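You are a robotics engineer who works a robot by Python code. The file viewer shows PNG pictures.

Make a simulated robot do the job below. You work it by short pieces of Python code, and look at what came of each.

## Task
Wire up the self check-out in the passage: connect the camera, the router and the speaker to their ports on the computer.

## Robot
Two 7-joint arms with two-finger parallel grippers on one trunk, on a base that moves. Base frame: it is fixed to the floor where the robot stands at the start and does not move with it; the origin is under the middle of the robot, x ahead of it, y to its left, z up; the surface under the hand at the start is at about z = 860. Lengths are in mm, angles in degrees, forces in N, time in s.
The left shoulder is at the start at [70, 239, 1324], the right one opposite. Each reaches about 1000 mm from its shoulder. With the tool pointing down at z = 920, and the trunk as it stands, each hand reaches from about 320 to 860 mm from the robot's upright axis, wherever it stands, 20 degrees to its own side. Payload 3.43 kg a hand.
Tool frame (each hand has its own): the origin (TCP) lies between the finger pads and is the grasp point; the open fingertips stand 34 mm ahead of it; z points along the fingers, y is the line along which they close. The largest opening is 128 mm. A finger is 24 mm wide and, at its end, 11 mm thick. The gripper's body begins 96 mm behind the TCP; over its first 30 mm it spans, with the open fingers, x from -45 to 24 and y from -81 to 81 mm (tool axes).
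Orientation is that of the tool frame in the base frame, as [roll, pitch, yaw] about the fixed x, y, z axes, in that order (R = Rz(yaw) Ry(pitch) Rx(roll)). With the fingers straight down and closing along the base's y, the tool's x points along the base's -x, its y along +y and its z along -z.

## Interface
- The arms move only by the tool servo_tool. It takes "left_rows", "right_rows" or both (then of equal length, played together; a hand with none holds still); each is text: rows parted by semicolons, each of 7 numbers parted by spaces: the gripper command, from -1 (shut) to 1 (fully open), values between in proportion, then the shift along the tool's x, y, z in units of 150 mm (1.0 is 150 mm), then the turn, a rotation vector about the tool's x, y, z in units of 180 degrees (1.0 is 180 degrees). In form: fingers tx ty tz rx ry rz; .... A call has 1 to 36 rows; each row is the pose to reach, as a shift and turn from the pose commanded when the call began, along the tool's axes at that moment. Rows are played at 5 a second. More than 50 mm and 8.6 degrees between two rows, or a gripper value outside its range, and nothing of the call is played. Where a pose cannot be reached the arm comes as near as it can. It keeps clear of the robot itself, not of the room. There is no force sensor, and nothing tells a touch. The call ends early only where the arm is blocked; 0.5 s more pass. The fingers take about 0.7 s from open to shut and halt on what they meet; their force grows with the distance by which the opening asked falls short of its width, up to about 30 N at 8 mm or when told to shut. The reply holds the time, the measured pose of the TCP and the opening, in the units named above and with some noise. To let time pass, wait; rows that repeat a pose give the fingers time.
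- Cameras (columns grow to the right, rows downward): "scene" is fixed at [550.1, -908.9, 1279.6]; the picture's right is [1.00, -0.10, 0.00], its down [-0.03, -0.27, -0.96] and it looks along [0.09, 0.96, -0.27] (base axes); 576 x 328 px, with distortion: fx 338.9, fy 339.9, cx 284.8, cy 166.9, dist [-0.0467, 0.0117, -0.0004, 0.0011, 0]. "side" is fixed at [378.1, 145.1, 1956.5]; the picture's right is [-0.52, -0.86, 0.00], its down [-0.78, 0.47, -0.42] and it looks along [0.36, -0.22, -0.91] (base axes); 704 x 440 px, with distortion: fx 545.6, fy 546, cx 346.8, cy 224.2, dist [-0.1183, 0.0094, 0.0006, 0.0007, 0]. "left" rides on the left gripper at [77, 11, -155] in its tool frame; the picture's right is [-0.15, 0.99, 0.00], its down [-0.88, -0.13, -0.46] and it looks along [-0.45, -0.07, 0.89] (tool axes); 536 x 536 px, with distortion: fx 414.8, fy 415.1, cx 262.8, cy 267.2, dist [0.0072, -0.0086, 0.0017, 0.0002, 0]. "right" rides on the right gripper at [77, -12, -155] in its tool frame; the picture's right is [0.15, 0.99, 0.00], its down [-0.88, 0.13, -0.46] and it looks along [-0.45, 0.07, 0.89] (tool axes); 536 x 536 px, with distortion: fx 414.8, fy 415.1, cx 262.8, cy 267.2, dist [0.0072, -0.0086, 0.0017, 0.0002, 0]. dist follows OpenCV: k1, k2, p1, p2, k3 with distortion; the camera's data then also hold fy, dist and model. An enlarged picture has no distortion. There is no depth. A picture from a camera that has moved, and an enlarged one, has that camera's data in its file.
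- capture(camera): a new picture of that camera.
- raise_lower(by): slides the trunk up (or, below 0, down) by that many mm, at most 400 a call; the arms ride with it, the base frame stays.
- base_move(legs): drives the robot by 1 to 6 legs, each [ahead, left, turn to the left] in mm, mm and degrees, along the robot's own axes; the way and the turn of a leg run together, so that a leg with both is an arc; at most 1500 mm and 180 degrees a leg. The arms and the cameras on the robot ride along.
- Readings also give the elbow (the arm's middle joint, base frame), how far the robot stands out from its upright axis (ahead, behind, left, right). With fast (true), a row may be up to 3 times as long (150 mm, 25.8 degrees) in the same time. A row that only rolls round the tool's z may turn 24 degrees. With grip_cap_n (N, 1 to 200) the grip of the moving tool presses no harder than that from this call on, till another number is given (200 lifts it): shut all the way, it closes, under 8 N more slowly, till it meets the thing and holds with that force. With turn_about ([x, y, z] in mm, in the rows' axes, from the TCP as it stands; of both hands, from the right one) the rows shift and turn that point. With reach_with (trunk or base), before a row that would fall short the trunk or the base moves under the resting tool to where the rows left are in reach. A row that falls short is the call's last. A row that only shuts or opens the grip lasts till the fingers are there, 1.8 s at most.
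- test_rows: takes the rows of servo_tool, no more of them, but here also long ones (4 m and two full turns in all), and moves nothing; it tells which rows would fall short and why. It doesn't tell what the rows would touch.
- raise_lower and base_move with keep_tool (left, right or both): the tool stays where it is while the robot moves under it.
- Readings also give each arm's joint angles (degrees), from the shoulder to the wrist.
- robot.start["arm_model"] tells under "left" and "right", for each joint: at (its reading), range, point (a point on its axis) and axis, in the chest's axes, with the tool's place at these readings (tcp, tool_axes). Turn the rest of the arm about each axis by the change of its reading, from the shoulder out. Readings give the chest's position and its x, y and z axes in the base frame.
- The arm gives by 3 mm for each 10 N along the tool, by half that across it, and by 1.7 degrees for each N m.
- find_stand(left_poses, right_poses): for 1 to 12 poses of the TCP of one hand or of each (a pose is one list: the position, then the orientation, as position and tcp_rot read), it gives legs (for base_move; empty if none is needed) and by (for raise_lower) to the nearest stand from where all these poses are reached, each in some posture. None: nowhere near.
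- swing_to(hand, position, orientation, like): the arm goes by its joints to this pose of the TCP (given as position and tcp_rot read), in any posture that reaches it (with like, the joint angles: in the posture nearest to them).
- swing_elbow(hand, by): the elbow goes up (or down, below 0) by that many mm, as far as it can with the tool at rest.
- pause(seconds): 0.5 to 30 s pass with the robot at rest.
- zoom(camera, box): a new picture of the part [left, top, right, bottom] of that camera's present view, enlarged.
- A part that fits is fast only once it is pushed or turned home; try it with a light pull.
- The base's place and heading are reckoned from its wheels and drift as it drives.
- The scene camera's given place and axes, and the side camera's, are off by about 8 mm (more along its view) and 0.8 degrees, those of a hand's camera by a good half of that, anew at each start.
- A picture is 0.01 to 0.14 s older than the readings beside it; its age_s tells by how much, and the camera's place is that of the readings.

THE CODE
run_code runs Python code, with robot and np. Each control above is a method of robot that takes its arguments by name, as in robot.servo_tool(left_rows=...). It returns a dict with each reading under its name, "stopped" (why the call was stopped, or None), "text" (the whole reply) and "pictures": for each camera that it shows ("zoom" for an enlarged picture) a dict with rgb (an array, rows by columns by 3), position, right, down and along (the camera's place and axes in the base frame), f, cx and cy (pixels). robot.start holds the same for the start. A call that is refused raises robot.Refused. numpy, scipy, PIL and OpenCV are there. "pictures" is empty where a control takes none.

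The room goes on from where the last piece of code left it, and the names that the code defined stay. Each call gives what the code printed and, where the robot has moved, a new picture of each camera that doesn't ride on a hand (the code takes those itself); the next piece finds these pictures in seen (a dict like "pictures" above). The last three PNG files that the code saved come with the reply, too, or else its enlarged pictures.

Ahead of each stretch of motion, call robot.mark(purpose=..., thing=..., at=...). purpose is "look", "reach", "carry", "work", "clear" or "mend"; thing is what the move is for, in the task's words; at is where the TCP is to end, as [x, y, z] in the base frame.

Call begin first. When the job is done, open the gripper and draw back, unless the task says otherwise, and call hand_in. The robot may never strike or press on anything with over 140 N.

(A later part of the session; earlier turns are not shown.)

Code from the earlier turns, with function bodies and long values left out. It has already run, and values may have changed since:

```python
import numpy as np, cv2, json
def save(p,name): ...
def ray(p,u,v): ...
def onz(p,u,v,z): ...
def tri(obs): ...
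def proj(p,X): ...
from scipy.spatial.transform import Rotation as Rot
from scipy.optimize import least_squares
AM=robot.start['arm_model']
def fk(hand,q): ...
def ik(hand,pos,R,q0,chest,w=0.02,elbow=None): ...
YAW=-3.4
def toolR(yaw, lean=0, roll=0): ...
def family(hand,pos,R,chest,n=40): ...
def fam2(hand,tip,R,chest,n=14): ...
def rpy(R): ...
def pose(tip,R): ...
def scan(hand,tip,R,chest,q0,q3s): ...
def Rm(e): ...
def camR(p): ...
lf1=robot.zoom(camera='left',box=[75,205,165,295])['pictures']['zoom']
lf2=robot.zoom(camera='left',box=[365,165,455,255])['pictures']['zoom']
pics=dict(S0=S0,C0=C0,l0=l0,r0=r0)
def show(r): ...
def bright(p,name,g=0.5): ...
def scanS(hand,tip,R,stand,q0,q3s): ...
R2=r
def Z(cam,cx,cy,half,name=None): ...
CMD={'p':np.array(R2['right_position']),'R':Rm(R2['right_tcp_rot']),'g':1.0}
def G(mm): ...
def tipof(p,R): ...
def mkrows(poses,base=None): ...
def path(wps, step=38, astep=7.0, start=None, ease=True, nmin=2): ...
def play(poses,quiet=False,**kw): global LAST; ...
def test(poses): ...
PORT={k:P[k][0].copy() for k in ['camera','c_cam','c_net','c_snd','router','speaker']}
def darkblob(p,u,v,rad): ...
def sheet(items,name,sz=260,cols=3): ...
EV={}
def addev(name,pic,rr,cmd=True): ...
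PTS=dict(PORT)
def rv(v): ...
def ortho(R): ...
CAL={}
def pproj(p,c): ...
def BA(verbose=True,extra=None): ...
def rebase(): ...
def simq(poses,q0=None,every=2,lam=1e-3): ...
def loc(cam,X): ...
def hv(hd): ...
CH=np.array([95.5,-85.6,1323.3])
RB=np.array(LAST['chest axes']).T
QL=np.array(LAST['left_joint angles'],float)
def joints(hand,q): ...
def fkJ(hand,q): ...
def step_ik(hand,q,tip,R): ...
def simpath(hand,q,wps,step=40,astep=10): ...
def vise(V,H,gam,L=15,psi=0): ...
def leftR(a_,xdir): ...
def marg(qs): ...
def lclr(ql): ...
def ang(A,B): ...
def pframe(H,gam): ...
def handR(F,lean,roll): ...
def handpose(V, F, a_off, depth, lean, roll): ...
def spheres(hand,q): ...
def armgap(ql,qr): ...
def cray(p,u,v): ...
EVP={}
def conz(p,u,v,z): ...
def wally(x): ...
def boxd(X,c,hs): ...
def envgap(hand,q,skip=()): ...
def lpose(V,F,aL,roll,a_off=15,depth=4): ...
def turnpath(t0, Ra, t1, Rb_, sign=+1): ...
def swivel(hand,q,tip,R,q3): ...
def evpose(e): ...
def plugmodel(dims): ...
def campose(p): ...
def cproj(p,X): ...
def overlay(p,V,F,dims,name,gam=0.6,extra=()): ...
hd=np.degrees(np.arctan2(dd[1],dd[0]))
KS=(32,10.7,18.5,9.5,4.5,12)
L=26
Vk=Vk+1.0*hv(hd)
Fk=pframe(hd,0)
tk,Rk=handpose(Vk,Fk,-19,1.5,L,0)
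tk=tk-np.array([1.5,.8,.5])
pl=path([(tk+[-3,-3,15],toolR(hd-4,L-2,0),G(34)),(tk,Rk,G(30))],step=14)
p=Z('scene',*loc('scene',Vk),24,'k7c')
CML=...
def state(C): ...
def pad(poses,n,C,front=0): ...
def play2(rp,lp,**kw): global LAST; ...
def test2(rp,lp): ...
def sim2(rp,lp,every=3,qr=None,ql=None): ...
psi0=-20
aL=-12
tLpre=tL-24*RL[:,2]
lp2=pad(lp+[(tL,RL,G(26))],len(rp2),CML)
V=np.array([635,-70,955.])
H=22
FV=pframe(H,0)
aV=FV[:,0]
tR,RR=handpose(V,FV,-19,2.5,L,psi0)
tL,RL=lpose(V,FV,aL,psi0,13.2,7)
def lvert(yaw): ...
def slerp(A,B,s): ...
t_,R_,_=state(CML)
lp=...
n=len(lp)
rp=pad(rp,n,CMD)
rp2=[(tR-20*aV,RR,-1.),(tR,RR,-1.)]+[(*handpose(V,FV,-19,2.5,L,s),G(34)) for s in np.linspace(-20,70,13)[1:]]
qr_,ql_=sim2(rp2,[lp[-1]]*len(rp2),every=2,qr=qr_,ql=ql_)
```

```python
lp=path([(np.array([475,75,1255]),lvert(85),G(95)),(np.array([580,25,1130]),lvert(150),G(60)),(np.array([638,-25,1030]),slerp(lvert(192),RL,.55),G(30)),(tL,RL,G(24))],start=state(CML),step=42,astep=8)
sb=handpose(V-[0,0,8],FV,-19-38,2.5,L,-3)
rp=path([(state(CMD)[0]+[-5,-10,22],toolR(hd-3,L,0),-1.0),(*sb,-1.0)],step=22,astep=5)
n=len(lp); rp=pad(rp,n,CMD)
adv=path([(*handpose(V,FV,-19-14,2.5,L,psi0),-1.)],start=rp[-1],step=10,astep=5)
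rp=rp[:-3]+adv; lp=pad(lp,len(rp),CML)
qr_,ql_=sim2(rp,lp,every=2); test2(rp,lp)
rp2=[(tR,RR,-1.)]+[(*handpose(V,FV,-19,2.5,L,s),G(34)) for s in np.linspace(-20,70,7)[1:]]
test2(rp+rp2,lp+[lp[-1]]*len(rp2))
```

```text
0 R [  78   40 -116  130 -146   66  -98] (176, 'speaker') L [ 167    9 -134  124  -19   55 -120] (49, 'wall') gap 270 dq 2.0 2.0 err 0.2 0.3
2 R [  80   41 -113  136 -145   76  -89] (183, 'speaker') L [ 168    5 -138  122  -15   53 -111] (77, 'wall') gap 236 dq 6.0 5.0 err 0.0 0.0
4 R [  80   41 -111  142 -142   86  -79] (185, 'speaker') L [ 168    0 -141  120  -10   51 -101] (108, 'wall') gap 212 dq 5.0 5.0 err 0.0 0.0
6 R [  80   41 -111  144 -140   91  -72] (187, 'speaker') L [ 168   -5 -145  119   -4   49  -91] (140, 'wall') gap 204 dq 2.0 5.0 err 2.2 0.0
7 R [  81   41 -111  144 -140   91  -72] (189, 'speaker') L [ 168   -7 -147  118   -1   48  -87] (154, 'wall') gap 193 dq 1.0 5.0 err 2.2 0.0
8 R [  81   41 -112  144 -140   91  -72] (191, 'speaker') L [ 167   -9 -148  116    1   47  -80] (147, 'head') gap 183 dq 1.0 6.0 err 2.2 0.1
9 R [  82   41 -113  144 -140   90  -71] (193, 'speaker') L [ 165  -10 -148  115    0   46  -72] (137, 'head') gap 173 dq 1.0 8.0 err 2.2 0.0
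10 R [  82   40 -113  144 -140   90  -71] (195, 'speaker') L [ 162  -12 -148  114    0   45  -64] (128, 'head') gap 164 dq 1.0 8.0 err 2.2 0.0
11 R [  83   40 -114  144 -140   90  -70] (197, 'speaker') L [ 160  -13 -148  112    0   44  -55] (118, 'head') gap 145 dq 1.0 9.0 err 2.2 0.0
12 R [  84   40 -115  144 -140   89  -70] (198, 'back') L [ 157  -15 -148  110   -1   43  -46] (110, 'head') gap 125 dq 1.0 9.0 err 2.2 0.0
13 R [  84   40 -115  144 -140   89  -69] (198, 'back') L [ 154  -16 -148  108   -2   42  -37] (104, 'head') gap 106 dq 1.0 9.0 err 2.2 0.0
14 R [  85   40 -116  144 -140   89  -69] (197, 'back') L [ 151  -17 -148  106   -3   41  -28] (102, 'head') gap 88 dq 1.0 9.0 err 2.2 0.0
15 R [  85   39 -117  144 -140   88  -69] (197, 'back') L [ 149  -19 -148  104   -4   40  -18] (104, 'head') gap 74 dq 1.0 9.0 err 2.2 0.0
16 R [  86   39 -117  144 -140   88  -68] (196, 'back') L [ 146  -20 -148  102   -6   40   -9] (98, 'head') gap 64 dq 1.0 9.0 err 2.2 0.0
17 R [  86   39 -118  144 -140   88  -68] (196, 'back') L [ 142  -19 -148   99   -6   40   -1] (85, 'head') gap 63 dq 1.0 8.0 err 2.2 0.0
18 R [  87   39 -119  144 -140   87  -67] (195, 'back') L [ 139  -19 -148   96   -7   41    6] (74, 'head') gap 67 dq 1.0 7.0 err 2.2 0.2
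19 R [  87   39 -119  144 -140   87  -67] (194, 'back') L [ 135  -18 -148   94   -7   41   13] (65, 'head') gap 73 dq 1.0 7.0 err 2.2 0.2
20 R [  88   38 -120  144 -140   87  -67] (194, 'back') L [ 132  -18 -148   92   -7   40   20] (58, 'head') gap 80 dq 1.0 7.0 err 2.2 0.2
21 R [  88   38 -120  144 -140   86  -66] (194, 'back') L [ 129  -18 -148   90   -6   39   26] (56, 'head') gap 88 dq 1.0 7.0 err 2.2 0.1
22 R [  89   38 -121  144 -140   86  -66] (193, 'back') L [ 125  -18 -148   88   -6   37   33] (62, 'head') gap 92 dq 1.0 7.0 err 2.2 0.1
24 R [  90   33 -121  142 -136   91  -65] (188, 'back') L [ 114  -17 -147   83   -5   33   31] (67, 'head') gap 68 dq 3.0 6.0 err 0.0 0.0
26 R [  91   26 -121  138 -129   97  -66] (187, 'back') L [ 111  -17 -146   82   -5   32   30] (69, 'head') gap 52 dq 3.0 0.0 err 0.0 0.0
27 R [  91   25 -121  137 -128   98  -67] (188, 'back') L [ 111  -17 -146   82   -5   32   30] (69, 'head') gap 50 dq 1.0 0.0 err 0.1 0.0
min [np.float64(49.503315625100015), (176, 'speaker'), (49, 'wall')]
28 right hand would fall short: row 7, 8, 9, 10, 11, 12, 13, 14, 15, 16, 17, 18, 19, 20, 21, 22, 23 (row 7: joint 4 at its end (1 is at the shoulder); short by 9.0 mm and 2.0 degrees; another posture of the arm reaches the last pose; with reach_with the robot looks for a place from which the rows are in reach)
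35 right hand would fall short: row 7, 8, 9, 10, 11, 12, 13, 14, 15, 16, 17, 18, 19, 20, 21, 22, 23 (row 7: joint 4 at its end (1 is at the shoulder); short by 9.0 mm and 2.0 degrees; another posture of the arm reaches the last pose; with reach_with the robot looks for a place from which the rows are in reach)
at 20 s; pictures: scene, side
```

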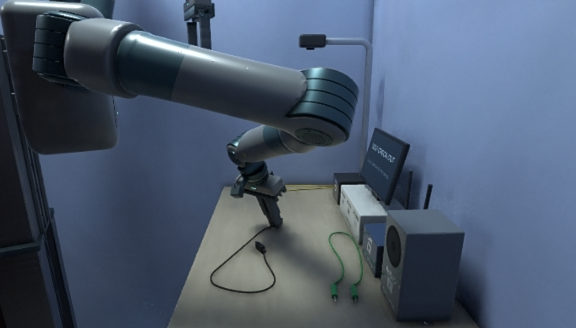

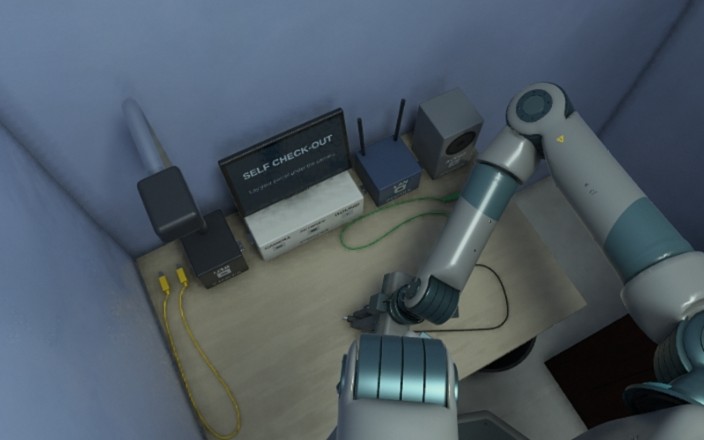

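```python
rp=path([(state(CMD)[0]+[-6,-10,22],toolR(hd-3,L,0),-1.0),(*handpose(V-[0,0,10],FV,-19-24,2.5,L,-12),-1.0),(tR-3*aV,RR,-1.0)],step=18,astep=5)
lp=path([(np.array([475,75,1255]),lvert(85),G(95)),(np.array([580,25,1130]),lvert(150),G(60)),(np.array([638,-25,1030]),slerp(lvert(192),RL,.55),G(30)),(tL,RL,G(24))],start=state(CML),step=42,astep=8)
n=len(lp)+2; print(len(rp),len(lp)); rp=pad(rp,n,CMD,front=n-len(rp)); lp=pad(lp,n,CML)
qr_,ql_=sim2(rp,lp,every=3); test2(rp,lp)
test2(rp+rp2,lp+[lp[-1]]*len(rp2))
```

```text
10 26
0 R [  78   40 -116  128 -147   64  -99] (172, 'speaker') L [ 167    9 -134  124  -19   55 -120] (49, 'wall') gap 279 dq 1.0 2.0 err 0.1 0.3
3 R [  78   40 -116  128 -147   64  -99] (172, 'speaker') L [ 168    3 -140  121  -12   52 -106] (92, 'wall') gap 265 dq 0.0 5.0 err 0.1 0.0
6 R [  78   40 -116  128 -147   64  -99] (172, 'speaker') L [ 168   -5 -145  119   -4   49  -91] (140, 'wall') gap 253 dq 0.0 5.0 err 0.1 0.0
9 R [  78   40 -116  128 -147   64  -99] (172, 'speaker') L [ 165  -10 -148  115    0   46  -72] (137, 'head') gap 234 dq 0.0 8.0 err 0.1 0.0
12 R [  78   40 -116  128 -147   64  -99] (172, 'speaker') L [ 157  -15 -148  110   -1   43  -46] (110, 'head') gap 175 dq 0.0 9.0 err 0.1 0.0
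15 R [  78   40 -116  128 -147   64  -99] (172, 'speaker') L [ 149  -19 -148  104   -4   40  -18] (104, 'head') gap 108 dq 0.0 9.0 err 0.1 0.0
18 R [  78   40 -116  130 -147   66  -98] (175, 'speaker') L [ 139  -19 -148   96   -7   41    6] (74, 'head') gap 65 dq 2.0 7.0 err 0.1 0.2
21 R [  80   39 -114  137 -144   81  -88] (182, 'speaker') L [ 129  -18 -148   90   -6   39   26] (56, 'head') gap 62 dq 6.0 7.0 err 0.0 0.1
24 R [  81   36 -112  141 -138   97  -75] (183, 'speaker') L [ 114  -17 -147   83   -5   33   31] (67, 'head') gap 65 dq 5.0 6.0 err 0.0 0.0
27 R [  83   29 -111  136 -131  104  -75] (191, 'speaker') L [ 111  -17 -146   82   -5   32   30] (69, 'head') gap 39 dq 2.0 0.0 err 0.2 0.0
min [np.float64(38.52993018644128), (172, 'speaker'), (49, 'wall')]
28 every row is in reach
35 every row is in reach
at 20 s; pictures: scene, side
```

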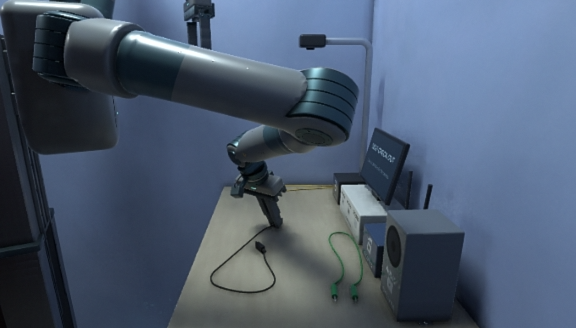

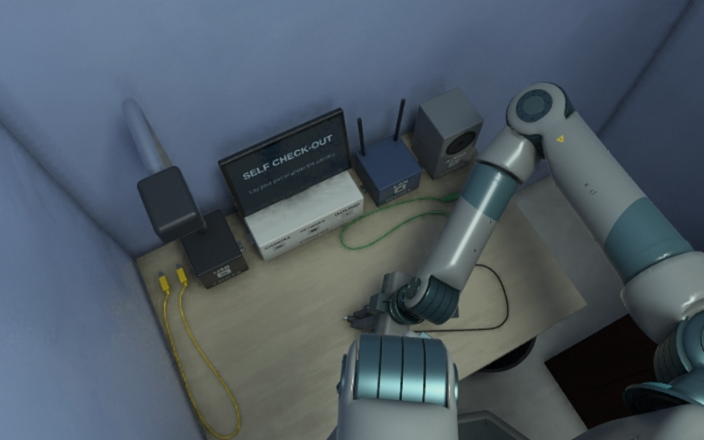

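```python
robot.mark(purpose='carry',thing='camera lead: first black USB plug to the left hand, to be turned flat',at=list(tR-34*RR[:,2]))
r=play2(rp,lp)
M0tL=np.array([77.2,11.5,-155.0]); M0RL=ortho(np.array([[-0.1453,0.9894,0.0],[-0.8813,-0.1294,-0.4545],[-0.4497,-0.0660,0.8908]]).T)
def snapV(tag):
    p=Z('right',262,262,60,tag+'r'); p['ev']=tag; addev(tag,p,LAST); evpose(tag); print('right ev-cmd',EVP[tag][0]-CMD['p'])
    q=Z('left',262,215,60,tag+'l'); Rc=ortho(camR(q)@M0RL.T); tl=(q['position']-Rc@M0tL+np.array(LAST['left_position'])+CML['p'])/3; print('left ev-cmd',tl-CML['p'])
    q['tool']=(tl,ortho(Rc+Rm(LAST['left_tcp_rot'])+CML['R']))
    s=Z('scene',*loc('scene',V),24,tag+'c'); s['ev']='c'
    return p,q,s
p8,q8,s8=snapV('v8')
```

```text
t 26.6 rows 28 stopped None
  right tip [616.59 -76.76 952.87] err [1.71 2.33 0.23] [-0.11  0.08  0.01] w 9.9
     q [86.3, 27.3, -114.8, 136.1, -129.2, 102.2, -71.8] elbow [674.8, -293.4, 1286.3]
  left tip [646.19 -64.56 948.19] err [-2.03  2.58 -0.17] [ 0.25 -0.09  0.12] w 24.1
     q [103.5, -7.1, -131.0, 83.9, -40.9, 36.7, 56.6] elbow [483.3, 246.6, 1402.5]
right ev-cmd [0.87 1.42 0.36]
left ev-cmd [-1.15  2.01  0.12]
at 27 s; pictures: scene, side, v8r.png, v8l.png, v8c.png
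```

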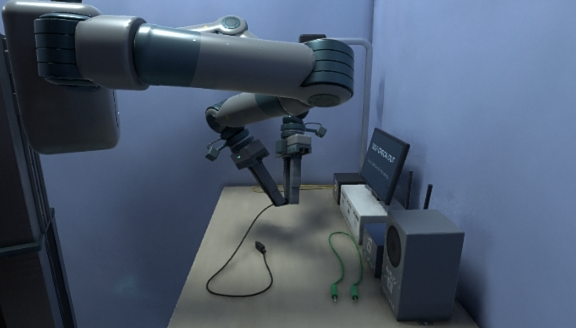

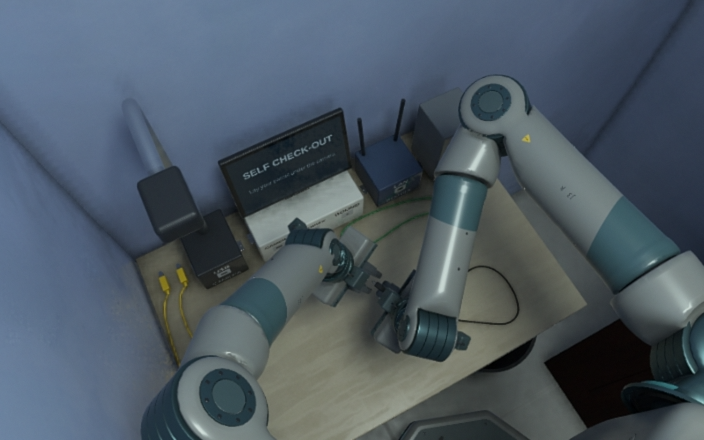

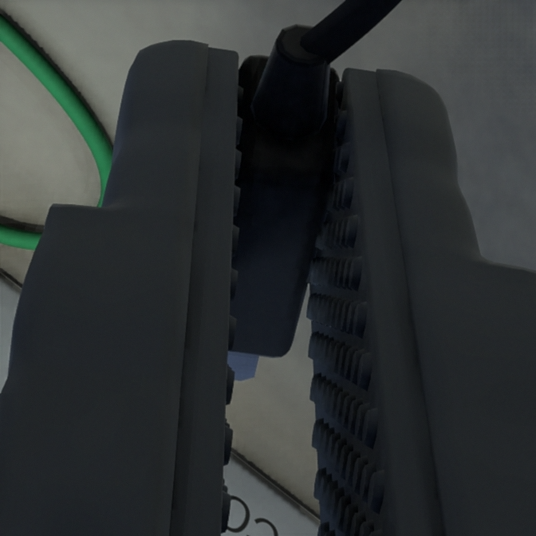

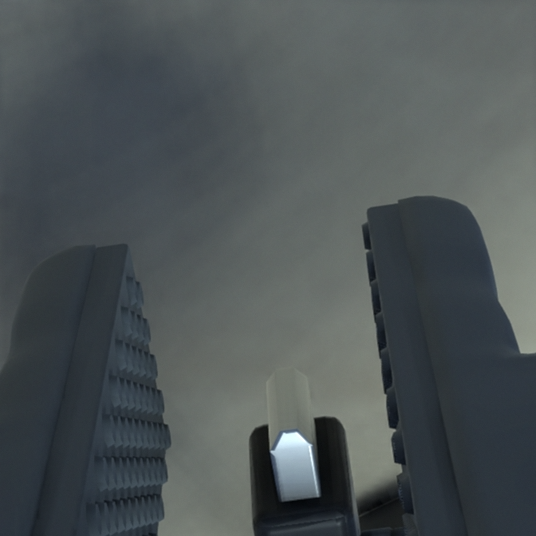

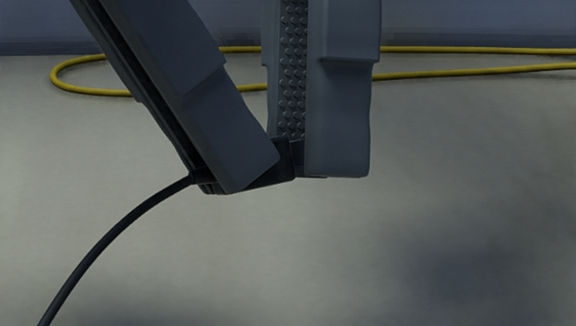

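```python
LOBS=[(lf1,12,-1,127.8,292,120),(lf1,-12,-1,127.8,376,375),(lf2,12,1,127.8,185,120),(lf2,-12,1,127.8,184,396),(q8,12,-1,24.1,128,244),(q8,12,1,24.1,367,207)]
def fL(x):
    mt=M0tL+x[:3]; mR=rv(x[3:6])@M0RL; r=[x[:3]/3,x[3:6]/.35]
    for p,xx,sd,w,u,v in LOBS: r.append((pproj(p,mR.T@(np.array([xx,sd*(w/2+.94),34])-mt))-(u,v))/1.5)
    # the earlier joint adjustment of the parked left camera
    o,Rc=CAL['F']['left']; Rt=Rm(R2['left_tcp_rot']); tt=np.array([406.9,91.2,1332.4])
    r.append((tt+Rt@mt-o)/2.5); r.append(np.degrees(Rot.from_matrix(Rt@mR@Rc.T).as_rotvec())/.2)
    return np.concatenate(r)
s=least_squares(fL,np.zeros(6)); print(s.x,s.fun[6:])
CAL['lt']=M0tL+s.x[:3]; CAL['lR']=rv(s.x[3:6])@M0RL
def setL(q): t,R=q['tool']; q['pose']=(t+R@CAL['lt'],R@CAL['lR'])
setL(q8)
FP=FV@rv([psi0,0,0])
def padpts(t,R,w): return [t+R@np.array([x,s_*(w/2+y),34]) for x in (12,-12) for s_ in (1,-1) for y in (.94,)]
# plug as the right hand should hold it
def inright(ev,a_off,depth,lean):
    t,R=EVP[ev]; F=R@np.diag([-1.,1,-1])@rv([0,lean,0]); return tipof(t,R)-F@np.array([a_off,0,-depth]),F
Vp,Fp=inright('v8',-19,2.5,L); print(Vp,Fp.T@FP)
ex=padpts(*q8['tool'],24.1)+padpts(*EVP['v8'],9.9)
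overlay(q8,Vp,Fp,KS,'o1.png',extra=ex); overlay(s8,Vp,Fp,KS,'o2.png',extra=ex); overlay(p8,Vp,Fp,KS,'o3.png',extra=ex)
```

```text
[-1.77 -0.33  1.77 -0.29 -0.5   0.28] [ 0.45 -1.35  1.18  1.63 -1.02 -1.65  0.36  3.17 -1.82 -1.46  0.64 -0.64  0.87 -0.49 -1.71  0.86 -0.17 -0.57]
[633.07 -69.72 955.33] [[ 1.  0. -0.]
 [-0.  1. -0.]
 [ 0.  0.  1.]]
at 27 s; pictures: o1.png, o2.png, o3.png
```

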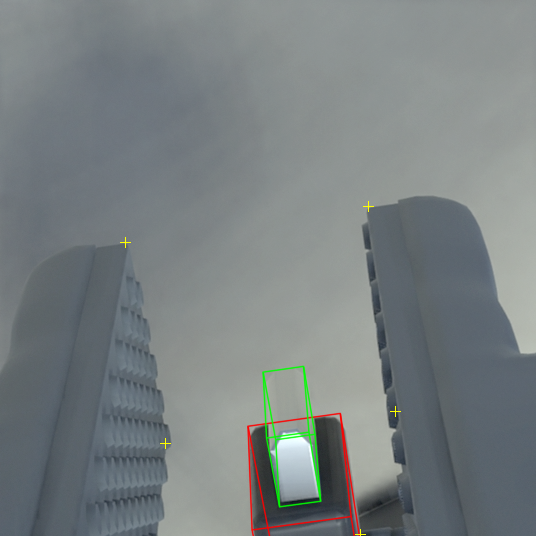

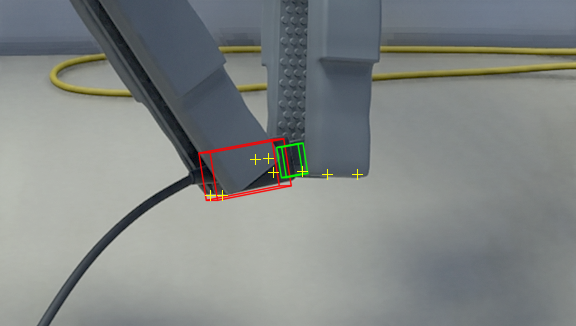

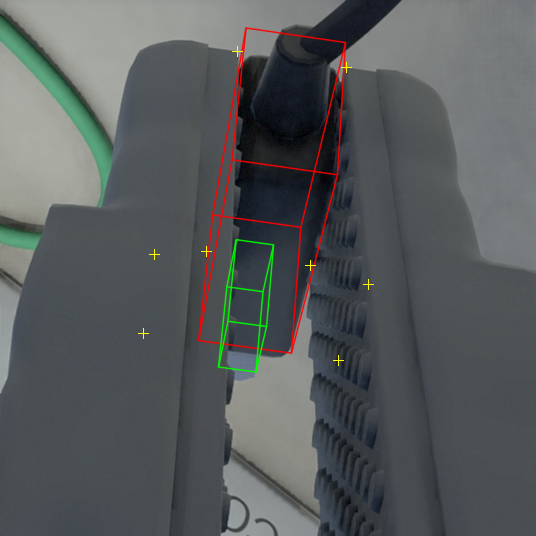

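```python
Vp2=Vp+0.8*Fp[:,0]
tl=tipof(*q8['tool']); rel=Fp.T@(tl-Vp2); print('left tips in plug frame',rel)
corr=Fp@(rel-np.array([13.3,0,-7])); print(corr,Fp.T@corr)
```

```text
left tips in plug frame [13.84  1.37 -6.76]
[-0.01  1.48 -0.24] [0.54 1.37 0.24]
at 27 s; pictures: none, as the robot has not moved
```

```python
def cmdplug(a_off,depth,lean):
    F=CMD['R']@np.diag([-1.,1,-1])@rv([0,lean,0]); return tipof(CMD['p'],CMD['R'])-F@np.array([a_off,0,-depth]),F
robot.mark(purpose='work',thing='camera lead: turn the first black USB plug flat between the hands',at=list(CMD['p']))
t1=state(CMD)[0]+corr; R1_=CMD['R']; sl=state(CML)
r=play2([(t1,R1_,-1.),(t1,R1_,-1.),(t1,R1_,-1.)],[(sl[0],sl[1],G(16)),(sl[0],sl[1],G(12)),(sl[0],sl[1],-1.)])
q=Z('left',262,250,60,'v9l')
```

```text
t 27.5 rows 3 stopped None
  right tip [616.47 -74.41 951.85] err [ 1.63  3.15 -0.52] [-0.03  0.13  0.05] w 9.9
     q [86.1, 27.2, -114.8, 136.0, -129.4, 102.1, -71.9] elbow [673.5, -290.0, 1285.3]
  left tip [645.97 -64.81 948.1 ] err [-2.13  2.58 -0.37] [-0.22  0.07 -0.  ] w 9.7
     q [103.1, -6.7, -130.7, 83.9, -40.7, 36.7, 56.2] elbow [481.5, 249.2, 1399.8]
at 28 s; pictures: scene, side, v9l.png
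```

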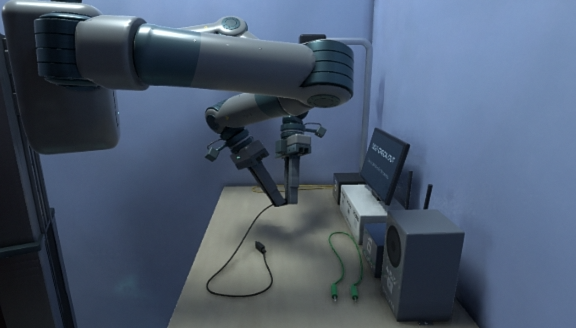

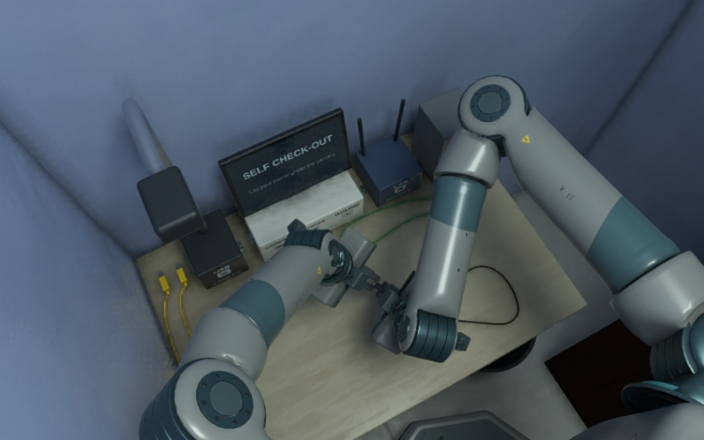

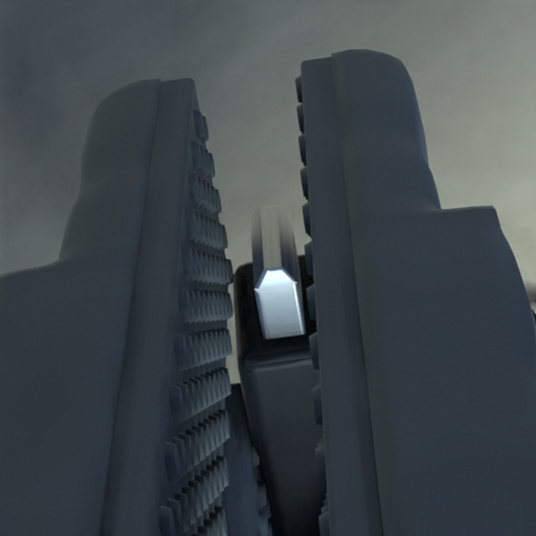

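```python
q=Z('left',262,262,45,'v9l2')
s=Z('scene',*loc('scene',V),16,'v9c')
print(loc('side',V))
s2=Z('side',*loc('side',V),20,'v9s')
```

```text
[376.66 283.98]
at 28 s; pictures: v9l2.png, v9c.png, v9s.png
```

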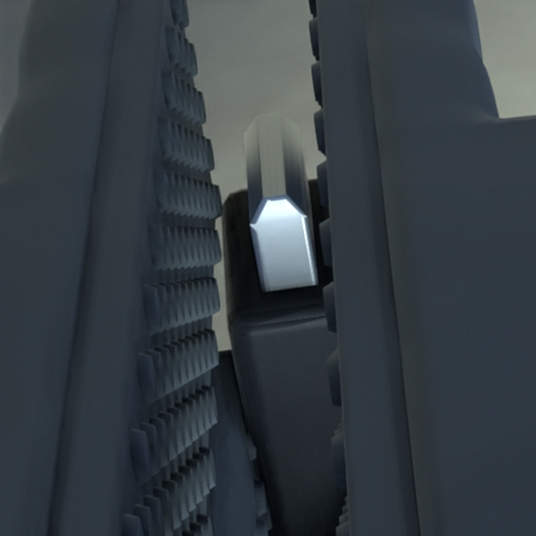

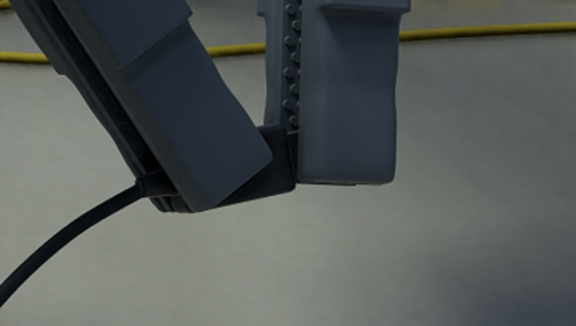

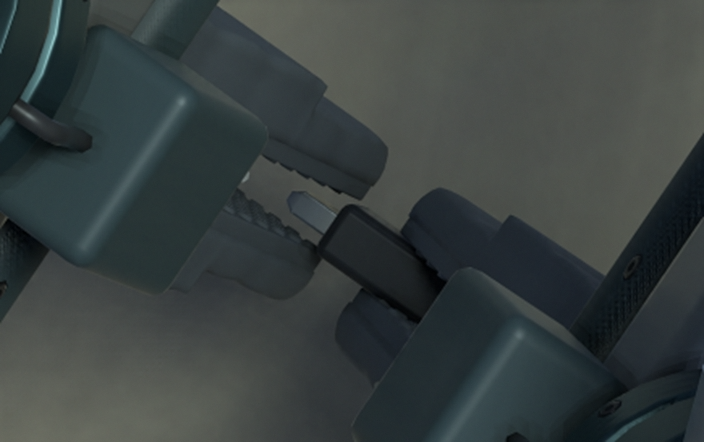

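```python
robot.mark(purpose='mend',thing='camera lead: left fingers onto the nose of the first black USB plug',at=list(CMD['p']-2*aV))
t2=t1-2.0*aV-0.4*Fp[:,1]
r=play2([(t1,R1_,-1.),(t2,R1_,-1.),(t2,R1_,-1.),(t2,R1_,-1.)],[(sl[0],sl[1],G(14)),(sl[0],sl[1],G(14)),(sl[0],sl[1],G(14)),(sl[0],sl[1],-1.)])
q=Z('left',262,262,45,'v10l')
s=Z('scene',*loc('scene',V),16,'v10c')
s2=Z('side',*loc('side',V),20,'v10s')
```

```text
t 29.1 rows 4 stopped None
  right tip [613.23 -76.13 952.92] err [0.14 2.55 0.44] [-0.08  0.21  0.05] w 9.9
     q [86.1, 27.1, -114.8, 136.3, -129.2, 102.4, -71.6] elbow [673.5, -290.0, 1285.3]
  left tip [646.18 -64.95 948.09] err [-1.93  2.18 -0.27] [0.28 0.13 0.2 ] w 3.5
     q [103.3, -7.1, -130.9, 83.6, -40.7, 37.0, 56.6] elbow [483.9, 241.9, 1402.5]
at 29 s; pictures: scene, side, v10l.png, v10c.png, v10s.png
```

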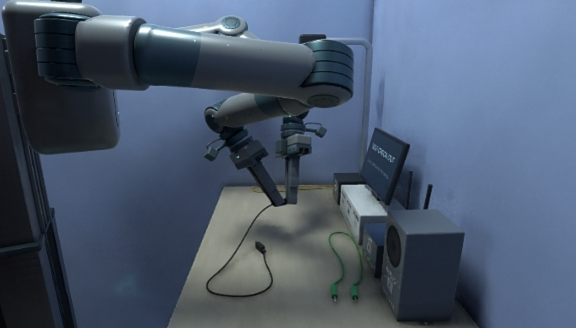

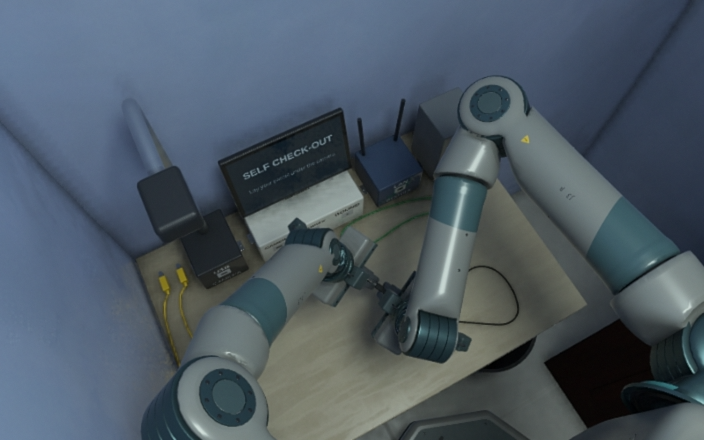

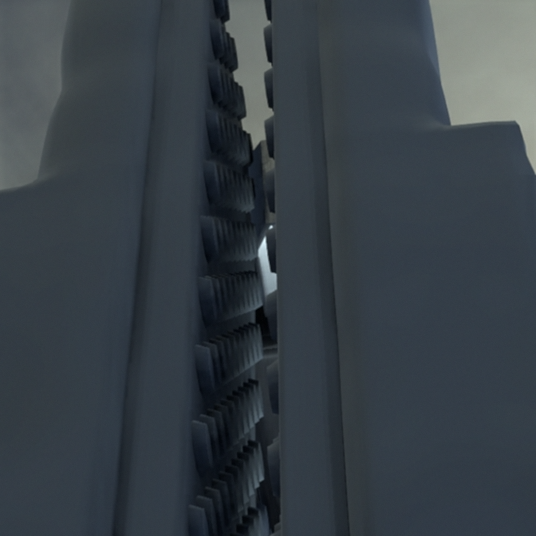

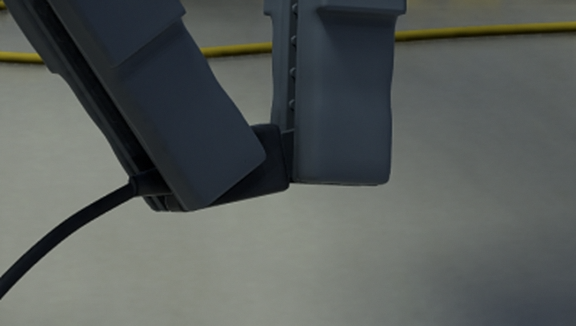

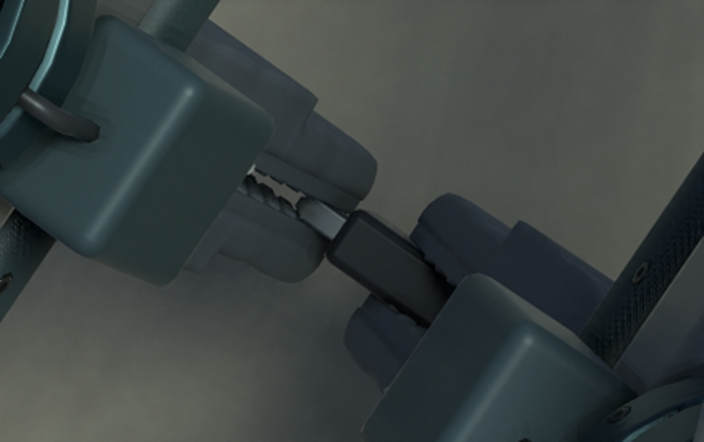

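```python
def evpose(e):
    ts=[EV[e]['cam'][0],EV[e]['read'][0]]; Rs=[EV[e]['cam'][1],EV[e]['read'][1]]
    EVP[e]=(np.mean(ts,0),ortho(np.mean(Rs,0))); return EVP[e]
tLtrue=np.array([646.1,-64.8,948.15]); Vt=tLtrue-FP@np.array([14.8,0,-7]); Vc,Fc=cmdplug(-19.8,2.5,L); print(Vt,Vc,Vt-Vc)
errR=Vt-Vc
robot.mark(purpose='work',thing='camera lead: turn the first black USB plug flat between the hands',at=list(handpose(Vt,FV,-19.5,7,L,70)[0]-34*handR(FV,L,70)[:,2]))
def rollrows(Vt,err0,err1,a0,d0,a1,d1,L0,L1,gopen,n=13):
    v=np.ones(n); v[0]=.5; v[-1]=.45; u=np.cumsum(v)/v.sum(); out=[]
    for s in u:
        t,R=handpose(Vt,FV,a0+(a1-a0)*s,d0+(d1-d0)*s,L0+(L1-L0)*s,psi0+90*s); out.append((t-(err0+(err1-err0)*s),R,gopen))
    return out
rp=[(*state(CMD)[:2],G(33))]+rollrows(Vt,errR,np.array([1.3,1.7,.5]),-19.8,2.5,-19.5,7,L,L,G(33))
test2(rp,pad([],len(rp),CML))
r=play(rp)
print(r['left_position'],r['left_width'],r['left_elbow'])
p=Z('right',262,250,60,'v11r'); p['ev']='v11'; addev('v11',p,LAST); evpose('v11'); print(EVP['v11'][0]-CMD['p'])
KF=(32,18.5,10.7,9.5,12,4.5); F70=FV@rv([70,0,0])
overlay(p,Vt,F70,KF,'o1.png')
s2=Z('side',*loc('side',V),20,'v11s')
```

```text
[631.48 -68.12 954.73] [631.23 -70.45 954.89] [ 0.25  2.32 -0.17]
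14 every row is in reach
t 32.8 rows 14 stopped None tip [612.86 -70.02 952.5 ] err [3.13 1.04 0.71] [-0.08  0.03 -0.19] w 32.8
   q [51.8, 71.4, -97.0, 120.3, -141.8, -11.6, -84.7] elbow [512.9, -601.1, 1219.8] chest [97.4, -86.4, 1324.1]
[648.3, -51.5, 979.2] 3.5 [482.0, 247.6, 1398.7]
[ 1.96 -0.11  0.46]
at 33 s; pictures: scene, side, v11r.png, o1.png, v11s.png
```

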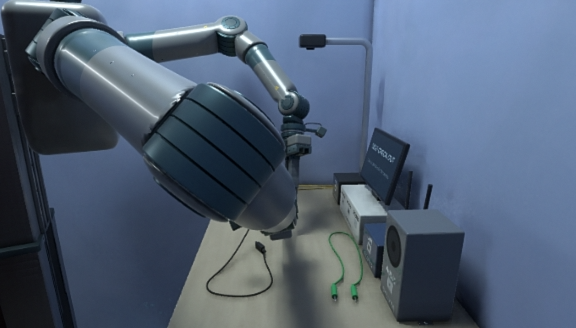

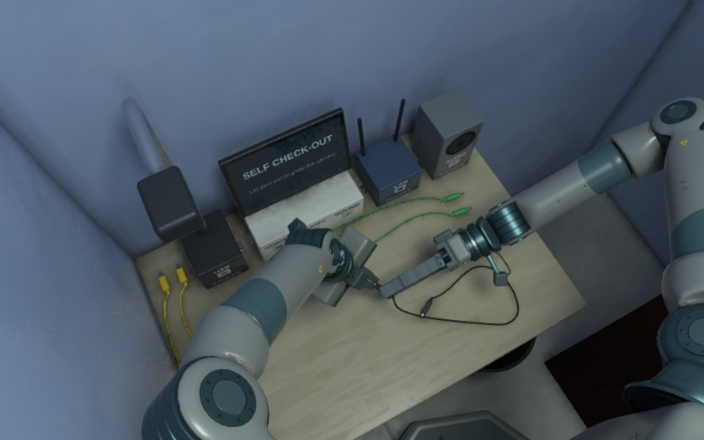

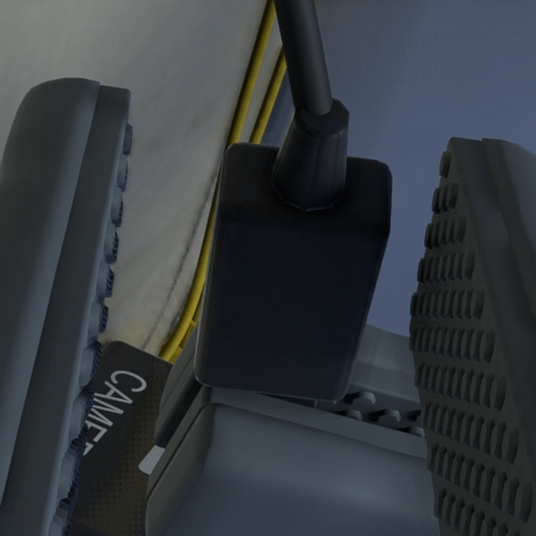

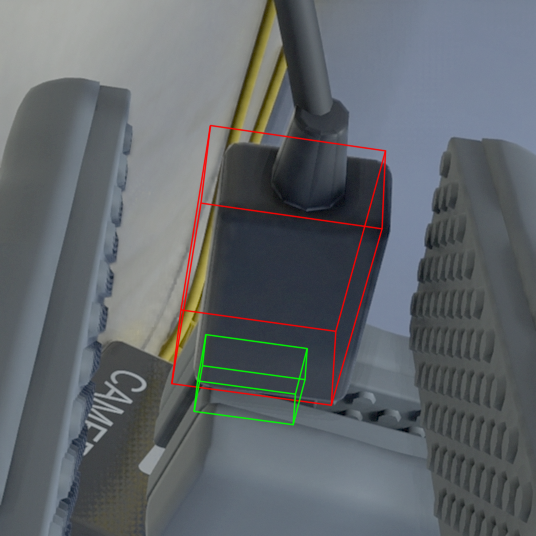

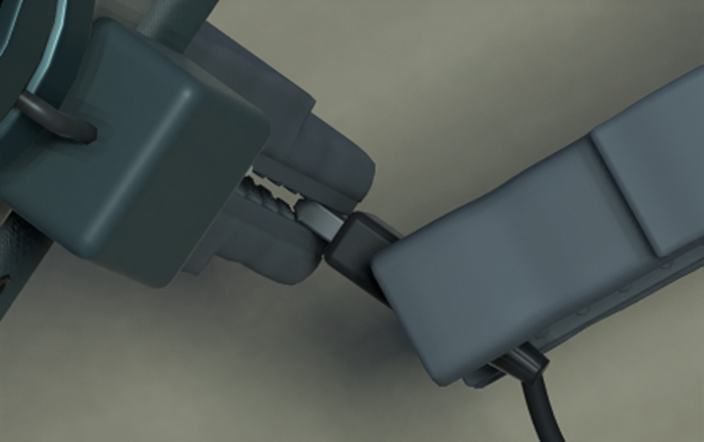

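```python
KF=(31,18,10.6,9.5,12,4.5); KS=(31,10.6,18,9.5,4.5,12)
def fitplug(p,pts,V0,F,free=(0,1),sig=None):
    # pts: list of (model point, u, v); shifts along the chosen plug axes
    def f(x):
        d_=np.zeros(3); d_[list(free)]=x
        return np.concatenate([cproj(p,V0+F@(np.array(m_)+d_))-(u,v) for m_,u,v in pts])
    s=least_squares(f,np.zeros(len(free))); d_=np.zeros(3); d_[list(free)]=s.x
    print('fit',d_,'res',s.fun); return V0+F@d_
p=pics['v11r']
Vf=fitplug(p,[((-.4,-8.6,4.9),196,381),((-.4,8.6,4.9),346,400),((-30.6,-8.6,-4.9),227,144),((-30.6,8.6,-4.9),391,163)],Vt,F70)
rel=F70.T@(tipof(*EVP['v11'])-Vf); print('right tips in plug frame',rel)
PD=hv(YAW)
xy=np.array([PTS[k] for k in PORT]); cf=np.polyfit(xy[:,1],xy[:,0],1); print('port line yaw',-np.degrees(np.arctan(cf[0])),xy[:,0]-np.polyval(cf,xy[:,1]))
```

```text
fit [0.08 1.81 0.  ] res [-2.65  0.34 -4.56  1.39  4.39 -2.83  2.17  1.53]
right tips in plug frame [-19.55  -2.54  -5.15]
port line yaw -3.097898362247657 [ 0.2  -0.09 -0.15 -0.06 -0.04  0.14]
at 33 s; pictures: none, as the robot has not moved
```

```python
WQ=np.ones(7)
def step_ik(hand,q,tip,R):
    lo,hi=np.array(AM[hand]['range']).T; lo=lo-.5; hi=hi+.5
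    pos=RB.T@(np.array(tip)-34*R[:,2]-CH); Rl=RB.T@R; q=np.array(q,float); free=np.ones(7,bool)
    for it in range(12):
        p,Rq,pts,J=fkJ(hand,q); e_=np.concatenate([pos-p,300*cv2.Rodrigues(Rl@Rq.T)[0].ravel()])
        if np.linalg.norm(e_)<0.3: break
        Jf=J*free*WQ; dq=np.degrees(WQ*(Jf.T@np.linalg.solve(Jf@Jf.T+50*np.eye(6),e_))); dq*=min(1,12/(np.abs(dq).max()+1e-9))
        qn=q+dq; free&=(qn>lo)&(qn<hi); q=np.clip(qn,lo,hi)
    return q,np.linalg.norm(e_)
lp_in=list(lp); rp_roll=list(rp)
for w in [(1,1,1,1,1,1,1),(1,1,1,1,1.5,1.5,1.5),(1,1,1,1,2,2,2),(1,1,1,1,3,3,3),(1,1,1,1,1,1,3),(1,1,1.5,1.5,3,3,3)]:
    WQ=np.array(w,float); q=QL.copy()
    for t_,R_,g in lp_in: q,_=step_ik('left',q,t_,R_)
    q2=np.array([86.1,27.1,-114.8,136.3,-129.2,102.4,-71.6])
    for t_,R_,g in rp_roll: q2,_=step_ik('right',q2,t_,R_)
    print(w,q.round(0),q2.round(0))
print('actual [103.5,-7.1,-131,83.9,-40.9,36.7,56.6] [51.8,71.4,-97,120.3,-141.8,-11.6,-84.7]')
WQ=np.ones(7)
```

```text
(1, 1, 1, 1, 1, 1, 1) [ 111.  -17. -146.   82.   -5.   32.   30.] [  47.   71.  -91.  120. -153.  -11.  -74.]
(1, 1, 1, 1, 1.5, 1.5, 1.5) [ 111.  -17. -147.   82.   -2.   32.   29.] [  43.   71.  -86.  120. -162.  -11.  -66.]
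(1, 1, 1, 1, 2, 2, 2) [ 111.  -17. -148.   82.   -2.   32.   28.] [  43.   71.  -87.  120. -160.  -11.  -67.]
(1, 1, 1, 1, 3, 3, 3) [ 111.  -17. -148.   82.   -2.   32.   28.] [  44.   71.  -88.  120. -159.  -11.  -69.]
(1, 1, 1, 1, 1, 1, 3) [ 110.  -16. -145.   82.   -9.   32.   33.] [  47.   71.  -92.  120. -153.  -11.  -74.]
(1, 1, 1.5, 1.5, 3, 3, 3) [ 111.  -17. -148.   82.   -2.   32.   28.] [  44.   71.  -88.  120. -159.  -11.  -68.]
actual [103.5,-7.1,-131,83.9,-40.9,36.7,56.6] [51.8,71.4,-97,120.3,-141.8,-11.6,-84.7]
at 33 s; pictures: none, as the robot has not moved
```

```python
tLs,RLs,_=state(CML)
READY=(np.array([470,45,1270.]),lvert(198))
def left_out(start):
    t,R,g=start
    return path([(t-35*R[:,2]+[0,-6,0],slerp(R,lvert(198),.25),G(26)),(np.array([620,-12,1065]),slerp(R,lvert(198),.7),G(26)),(np.array([545,25,1180]),lvert(198),G(26)),(*READY,G(26))],start=start,step=42,astep=7)
lo_=left_out((tLs,RLs,G(24)))
q=np.array(LAST['left_joint angles'],float)
for t_,R_,g in lo_:
    s=''
    for q3 in (-140,-131,-122):
        q=swivel('left',q,t_,R_,q3); s+='  q1 %d q2 %d %s %s'%(q[0],q[1],envgap('left',q),envgap('left',q,('head','harm')))
    print(t_.round(0),s)
YP=-3.15; FPORT=pframe(YP,0); aP=FPORT[:,0]
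def portpose(name,gap,a_off=-19.5,depth=6.,lean=26,nl=9.5):
    return handpose(PTS[name]-(gap+nl)*aP,FPORT,a_off,depth,lean,0)
pp=portpose('camera',22)
st=state(CMD)
rp=path([(*handpose(Vt+[-8,-4,0],pframe(19,0),-19.5,6,L,55),-1.),(*handpose(np.array([690,40,945]),pframe(8,0),-19.5,6,L,20),-1.),(*portpose('camera',50),-1.),(*pp,-1.)],start=(st[0],st[1],-1.),step=36,astep=7)
n=len(rp)+3; rp=pad(rp,n,CMD,front=3); lp=pad(lo_,n,CML)
sim2(rp,lp,every=2); test2(rp,lp)
```

```text
[650. -63. 970.]   q1 111 q2 -14 (65, 'head') (87, 'wall')  q1 106 q2 -8 (49, 'wall') (49, 'wall')  q1 100 q2 -4 (19, 'wall') (19, 'wall')
[ 648.  -50. 1002.]   q1 117 q2 -14 (68, 'head') (99, 'wall')  q1 111 q2 -9 (58, 'wall') (58, 'wall')  q1 105 q2 -5 (25, 'wall') (25, 'wall')
[ 634.  -28. 1036.]   q1 123 q2 -14 (73, 'head') (103, 'wall')  q1 117 q2 -8 (57, 'wall') (57, 'wall')  q1 111 q2 -4 (21, 'wall') (21, 'wall')
[ 618.  -10. 1070.]   q1 129 q2 -14 (76, 'head') (111, 'wall')  q1 123 q2 -7 (61, 'wall') (61, 'wall')  q1 116 q2 -3 (21, 'wall') (21, 'wall')
[ 599.    2. 1103.]   q1 135 q2 -13 (63, 'head') (117, 'wall')  q1 129 q2 -6 (63, 'head') (63, 'wall')  q1 122 q2 -1 (19, 'wall') (19, 'wall')
[ 577.   13. 1137.]   q1 141 q2 -12 (58, 'head') (127, 'wall')  q1 135 q2 -5 (58, 'head') (68, 'wall')  q1 127 q2 0 (21, 'wall') (21, 'wall')
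[ 553.   22. 1170.]   q1 148 q2 -12 (72, 'head') (139, 'wall')  q1 141 q2 -5 (72, 'head') (76, 'wall')  q1 133 q2 0 (26, 'wall') (26, 'wall')
[ 528.   31. 1202.]   q1 154 q2 -10 (89, 'head') (144, 'wall')  q1 147 q2 -3 (79, 'wall') (79, 'wall')  q1 139 q2 2 (26, 'wall') (26, 'wall')
[ 503.   38. 1233.]   q1 159 q2 -8 (113, 'head') (145, 'wall')  q1 152 q2 -1 (78, 'wall') (78, 'wall')  q1 144 q2 4 (24, 'wall') (24, 'wall')
[ 481.   43. 1258.]   q1 164 q2 -7 (137, 'head') (146, 'wall')  q1 156 q2 0 (79, 'wall') (79, 'wall')  q1 149 q2 6 (24, 'wall') (24, 'wall')
[ 470.   45. 1270.]   q1 166 q2 -6 (146, 'wall') (146, 'wall')  q1 158 q2 1 (79, 'wall') (79, 'wall')  q1 151 q2 6 (24, 'wall') (24, 'wall')
0 R [  53   71  -99  120 -143  -13  -83] (102, 'wardrobe') L [ 106   -9 -131   82  -40   40   58] (49, 'wall') gap 101 dq 2.0 3.0 err 0.1 0.0
2 R [  53   71  -99  120 -143  -13  -83] (102, 'wardrobe') L [ 118   -9 -132   89  -41   44   63] (62, 'wall') gap 143 dq 0.0 6.0 err 0.1 0.0
4 R [  44   73  -84  127 -140    6  -89] (87, 'wardrobe') L [ 129   -7 -131   98  -40   47   66] (63, 'head') gap 176 dq 12.0 5.0 err 0.3 0.0
6 R [  41   68  -73  135 -145   33  -84] (104, 'wardrobe') L [ 139   -3 -128  106  -38   50   68] (60, 'wall') gap 199 dq 14.0 5.0 err 0.3 0.0
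8 R [  49   53  -73  134 -145   62  -81] (182, 'wardrobe') L [ 147    3 -125  112  -35   55   68] (39, 'wall') gap 180 dq 14.0 4.0 err 0.2 0.0
10 R [  57   37  -77  124 -144   83  -80] (128, 'speaker') L [ 152    7 -122  115  -32   58   68] (26, 'wall') gap 169 dq 9.0 1.0 err 0.1 0.0
12 R [  61   22  -79  106 -142   90  -80] (129, 'speaker') L [ 152    7 -122  115  -32   58   68] (26, 'wall') gap 189 dq 10.0 0.0 err 0.0 0.0
14 R [  65    8  -81   83 -141   92  -84] (96, 'wall') L [ 152    7 -122  115  -32   58   68] (26, 'wall') gap 184 dq 11.0 0.0 err 0.0 0.0
16 R [  67    6  -81   74 -140   90  -89] (87, 'wall') L [ 152    7 -122  115  -32   58   68] (26, 'wall') gap 173 dq 3.0 0.0 err 0.0 0.0
min [np.float64(100.85007614768764), (86, 'wall'), (26, 'wall')]
17 every row is in reach
at 33 s; pictures: scene, side
```

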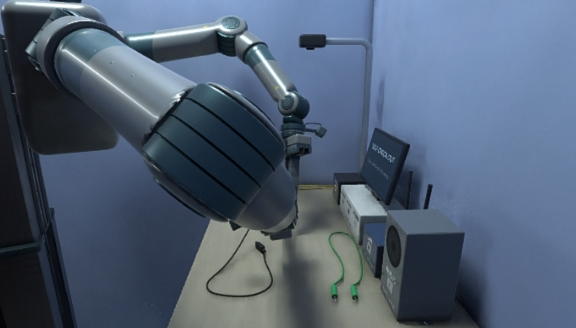

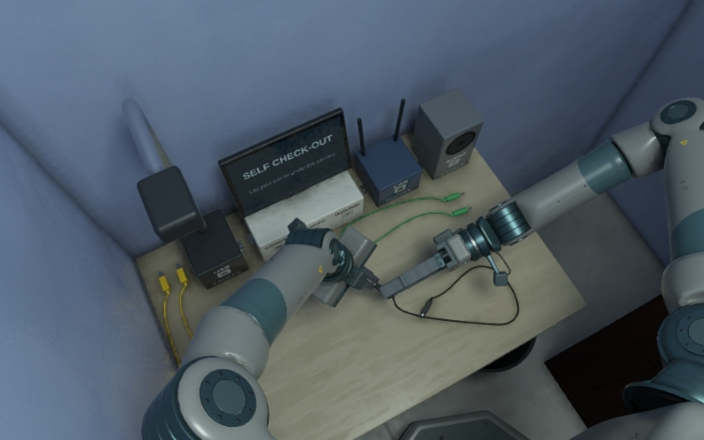

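```python
def fingers(hand,q):
    p,R,pts,_=fkJ(hand,q); p=RB@p+CH; R=RB@R
    return np.array([(*(p+R@np.array([0,0,z])),r_) for z,r_ in ((15,26),(-25,30),(-65,34))])
def armgap(ql,qr):
    A=spheres('left',ql);B=spheres('right',qr)
    d_=lambda A,B:(np.linalg.norm(A[:,None,:3]-B[None,:,:3],axis=2)-A[:,3,None]-B[None,:,3]).min()
    return min(d_(A,B),d_(fingers('left',ql),B[:12]),d_(A[:12],fingers('right',qr)))
READY=(np.array([478,8,1262.]),lvert(198))
def left_out(start):
    t,R,g=start
    return path([(t-35*R[:,2]+[0,-8,0],slerp(R,lvert(198),.3),G(26)),(np.array([620,-22,1065]),slerp(R,lvert(198),.75),G(26)),(np.array([548,0,1180]),lvert(198),G(26)),(*READY,G(26))],start=start,step=42,astep=7)
lo_=left_out((tLs,RLs,G(24)))
sim2(rp,pad(lo_,len(rp),CML),every=3)
t3=state(CMD)[0]+F70@np.array([0,2.3,-0.8]); R3=CMD['R']
r=play2([(t3,R3,G(24)),(t3,R3,G(22)),(t3,R3,-1.)],[(tLs,RLs,-1.)]*3)
p=Z('right',262,250,60,'v12r'); p['ev']='v12'
s2=Z('side',*loc('side',V),20,'v12s')
```

```text
0 R [  53   71  -99  120 -143  -13  -83] (102, 'wardrobe') L [ 106   -9 -131   82  -41   40   58] (51, 'wall') gap 97 dq 2.0 3.0 err 0.1 0.0
3 R [  51   72  -95  123 -141   -6  -86] (96, 'wardrobe') L [ 124  -11 -132   93  -40   45   65] (80, 'wall') gap 148 dq 7.0 6.0 err 0.0 0.0
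6 R [  41   68  -73  135 -145   33  -84] (104, 'wardrobe') L [ 138   -6 -127  104  -38   51   69] (78, 'wall') gap 159 dq 14.0 5.0 err 0.3 0.0
9 R [  54   45  -75  130 -144   74  -80] (145, 'speaker') L [ 149    1 -121  112  -32   57   70] (58, 'wall') gap 81 dq 12.0 3.0 err 0.0 0.0
12 R [  61   22  -79  106 -142   90  -80] (129, 'speaker') L [ 151    2 -120  113  -32   58   70] (55, 'wall') gap 84 dq 10.0 0.0 err 0.0 0.0
15 R [  66    6  -82   77 -140   91  -87] (86, 'wall') L [ 151    2 -120  113  -32   58   70] (55, 'wall') gap 120 dq 6.0 0.0 err 0.0 0.0
16 R [  67    6  -81   74 -140   90  -89] (87, 'wall') L [ 151    2 -120  113  -32   58   70] (55, 'wall') gap 119 dq 3.0 0.0 err 0.0 0.0
min [np.float64(59.57869095073127), (86, 'wall'), (51, 'wall')]
t 33.9 rows 3 stopped None
  right tip [610.32 -68.74 953.22] err [ 1.2   0.81 -0.67] [ 0.32  0.11 -0.13] w 17.0
     q [51.8, 71.5, -96.9, 120.5, -141.8, -11.5, -84.7] elbow [512.9, -601.1, 1219.8]
  left tip [645.91 -64.86 947.7 ] err [-2.13  2.28 -0.67] [0.25 0.22 0.1 ] w 3.5
     q [103.2, -6.9, -130.8, 83.5, -40.6, 37.3, 56.2] elbow [483.9, 245.1, 1397.4]
at 34 s; pictures: scene, side, v12r.png, v12s.png
```

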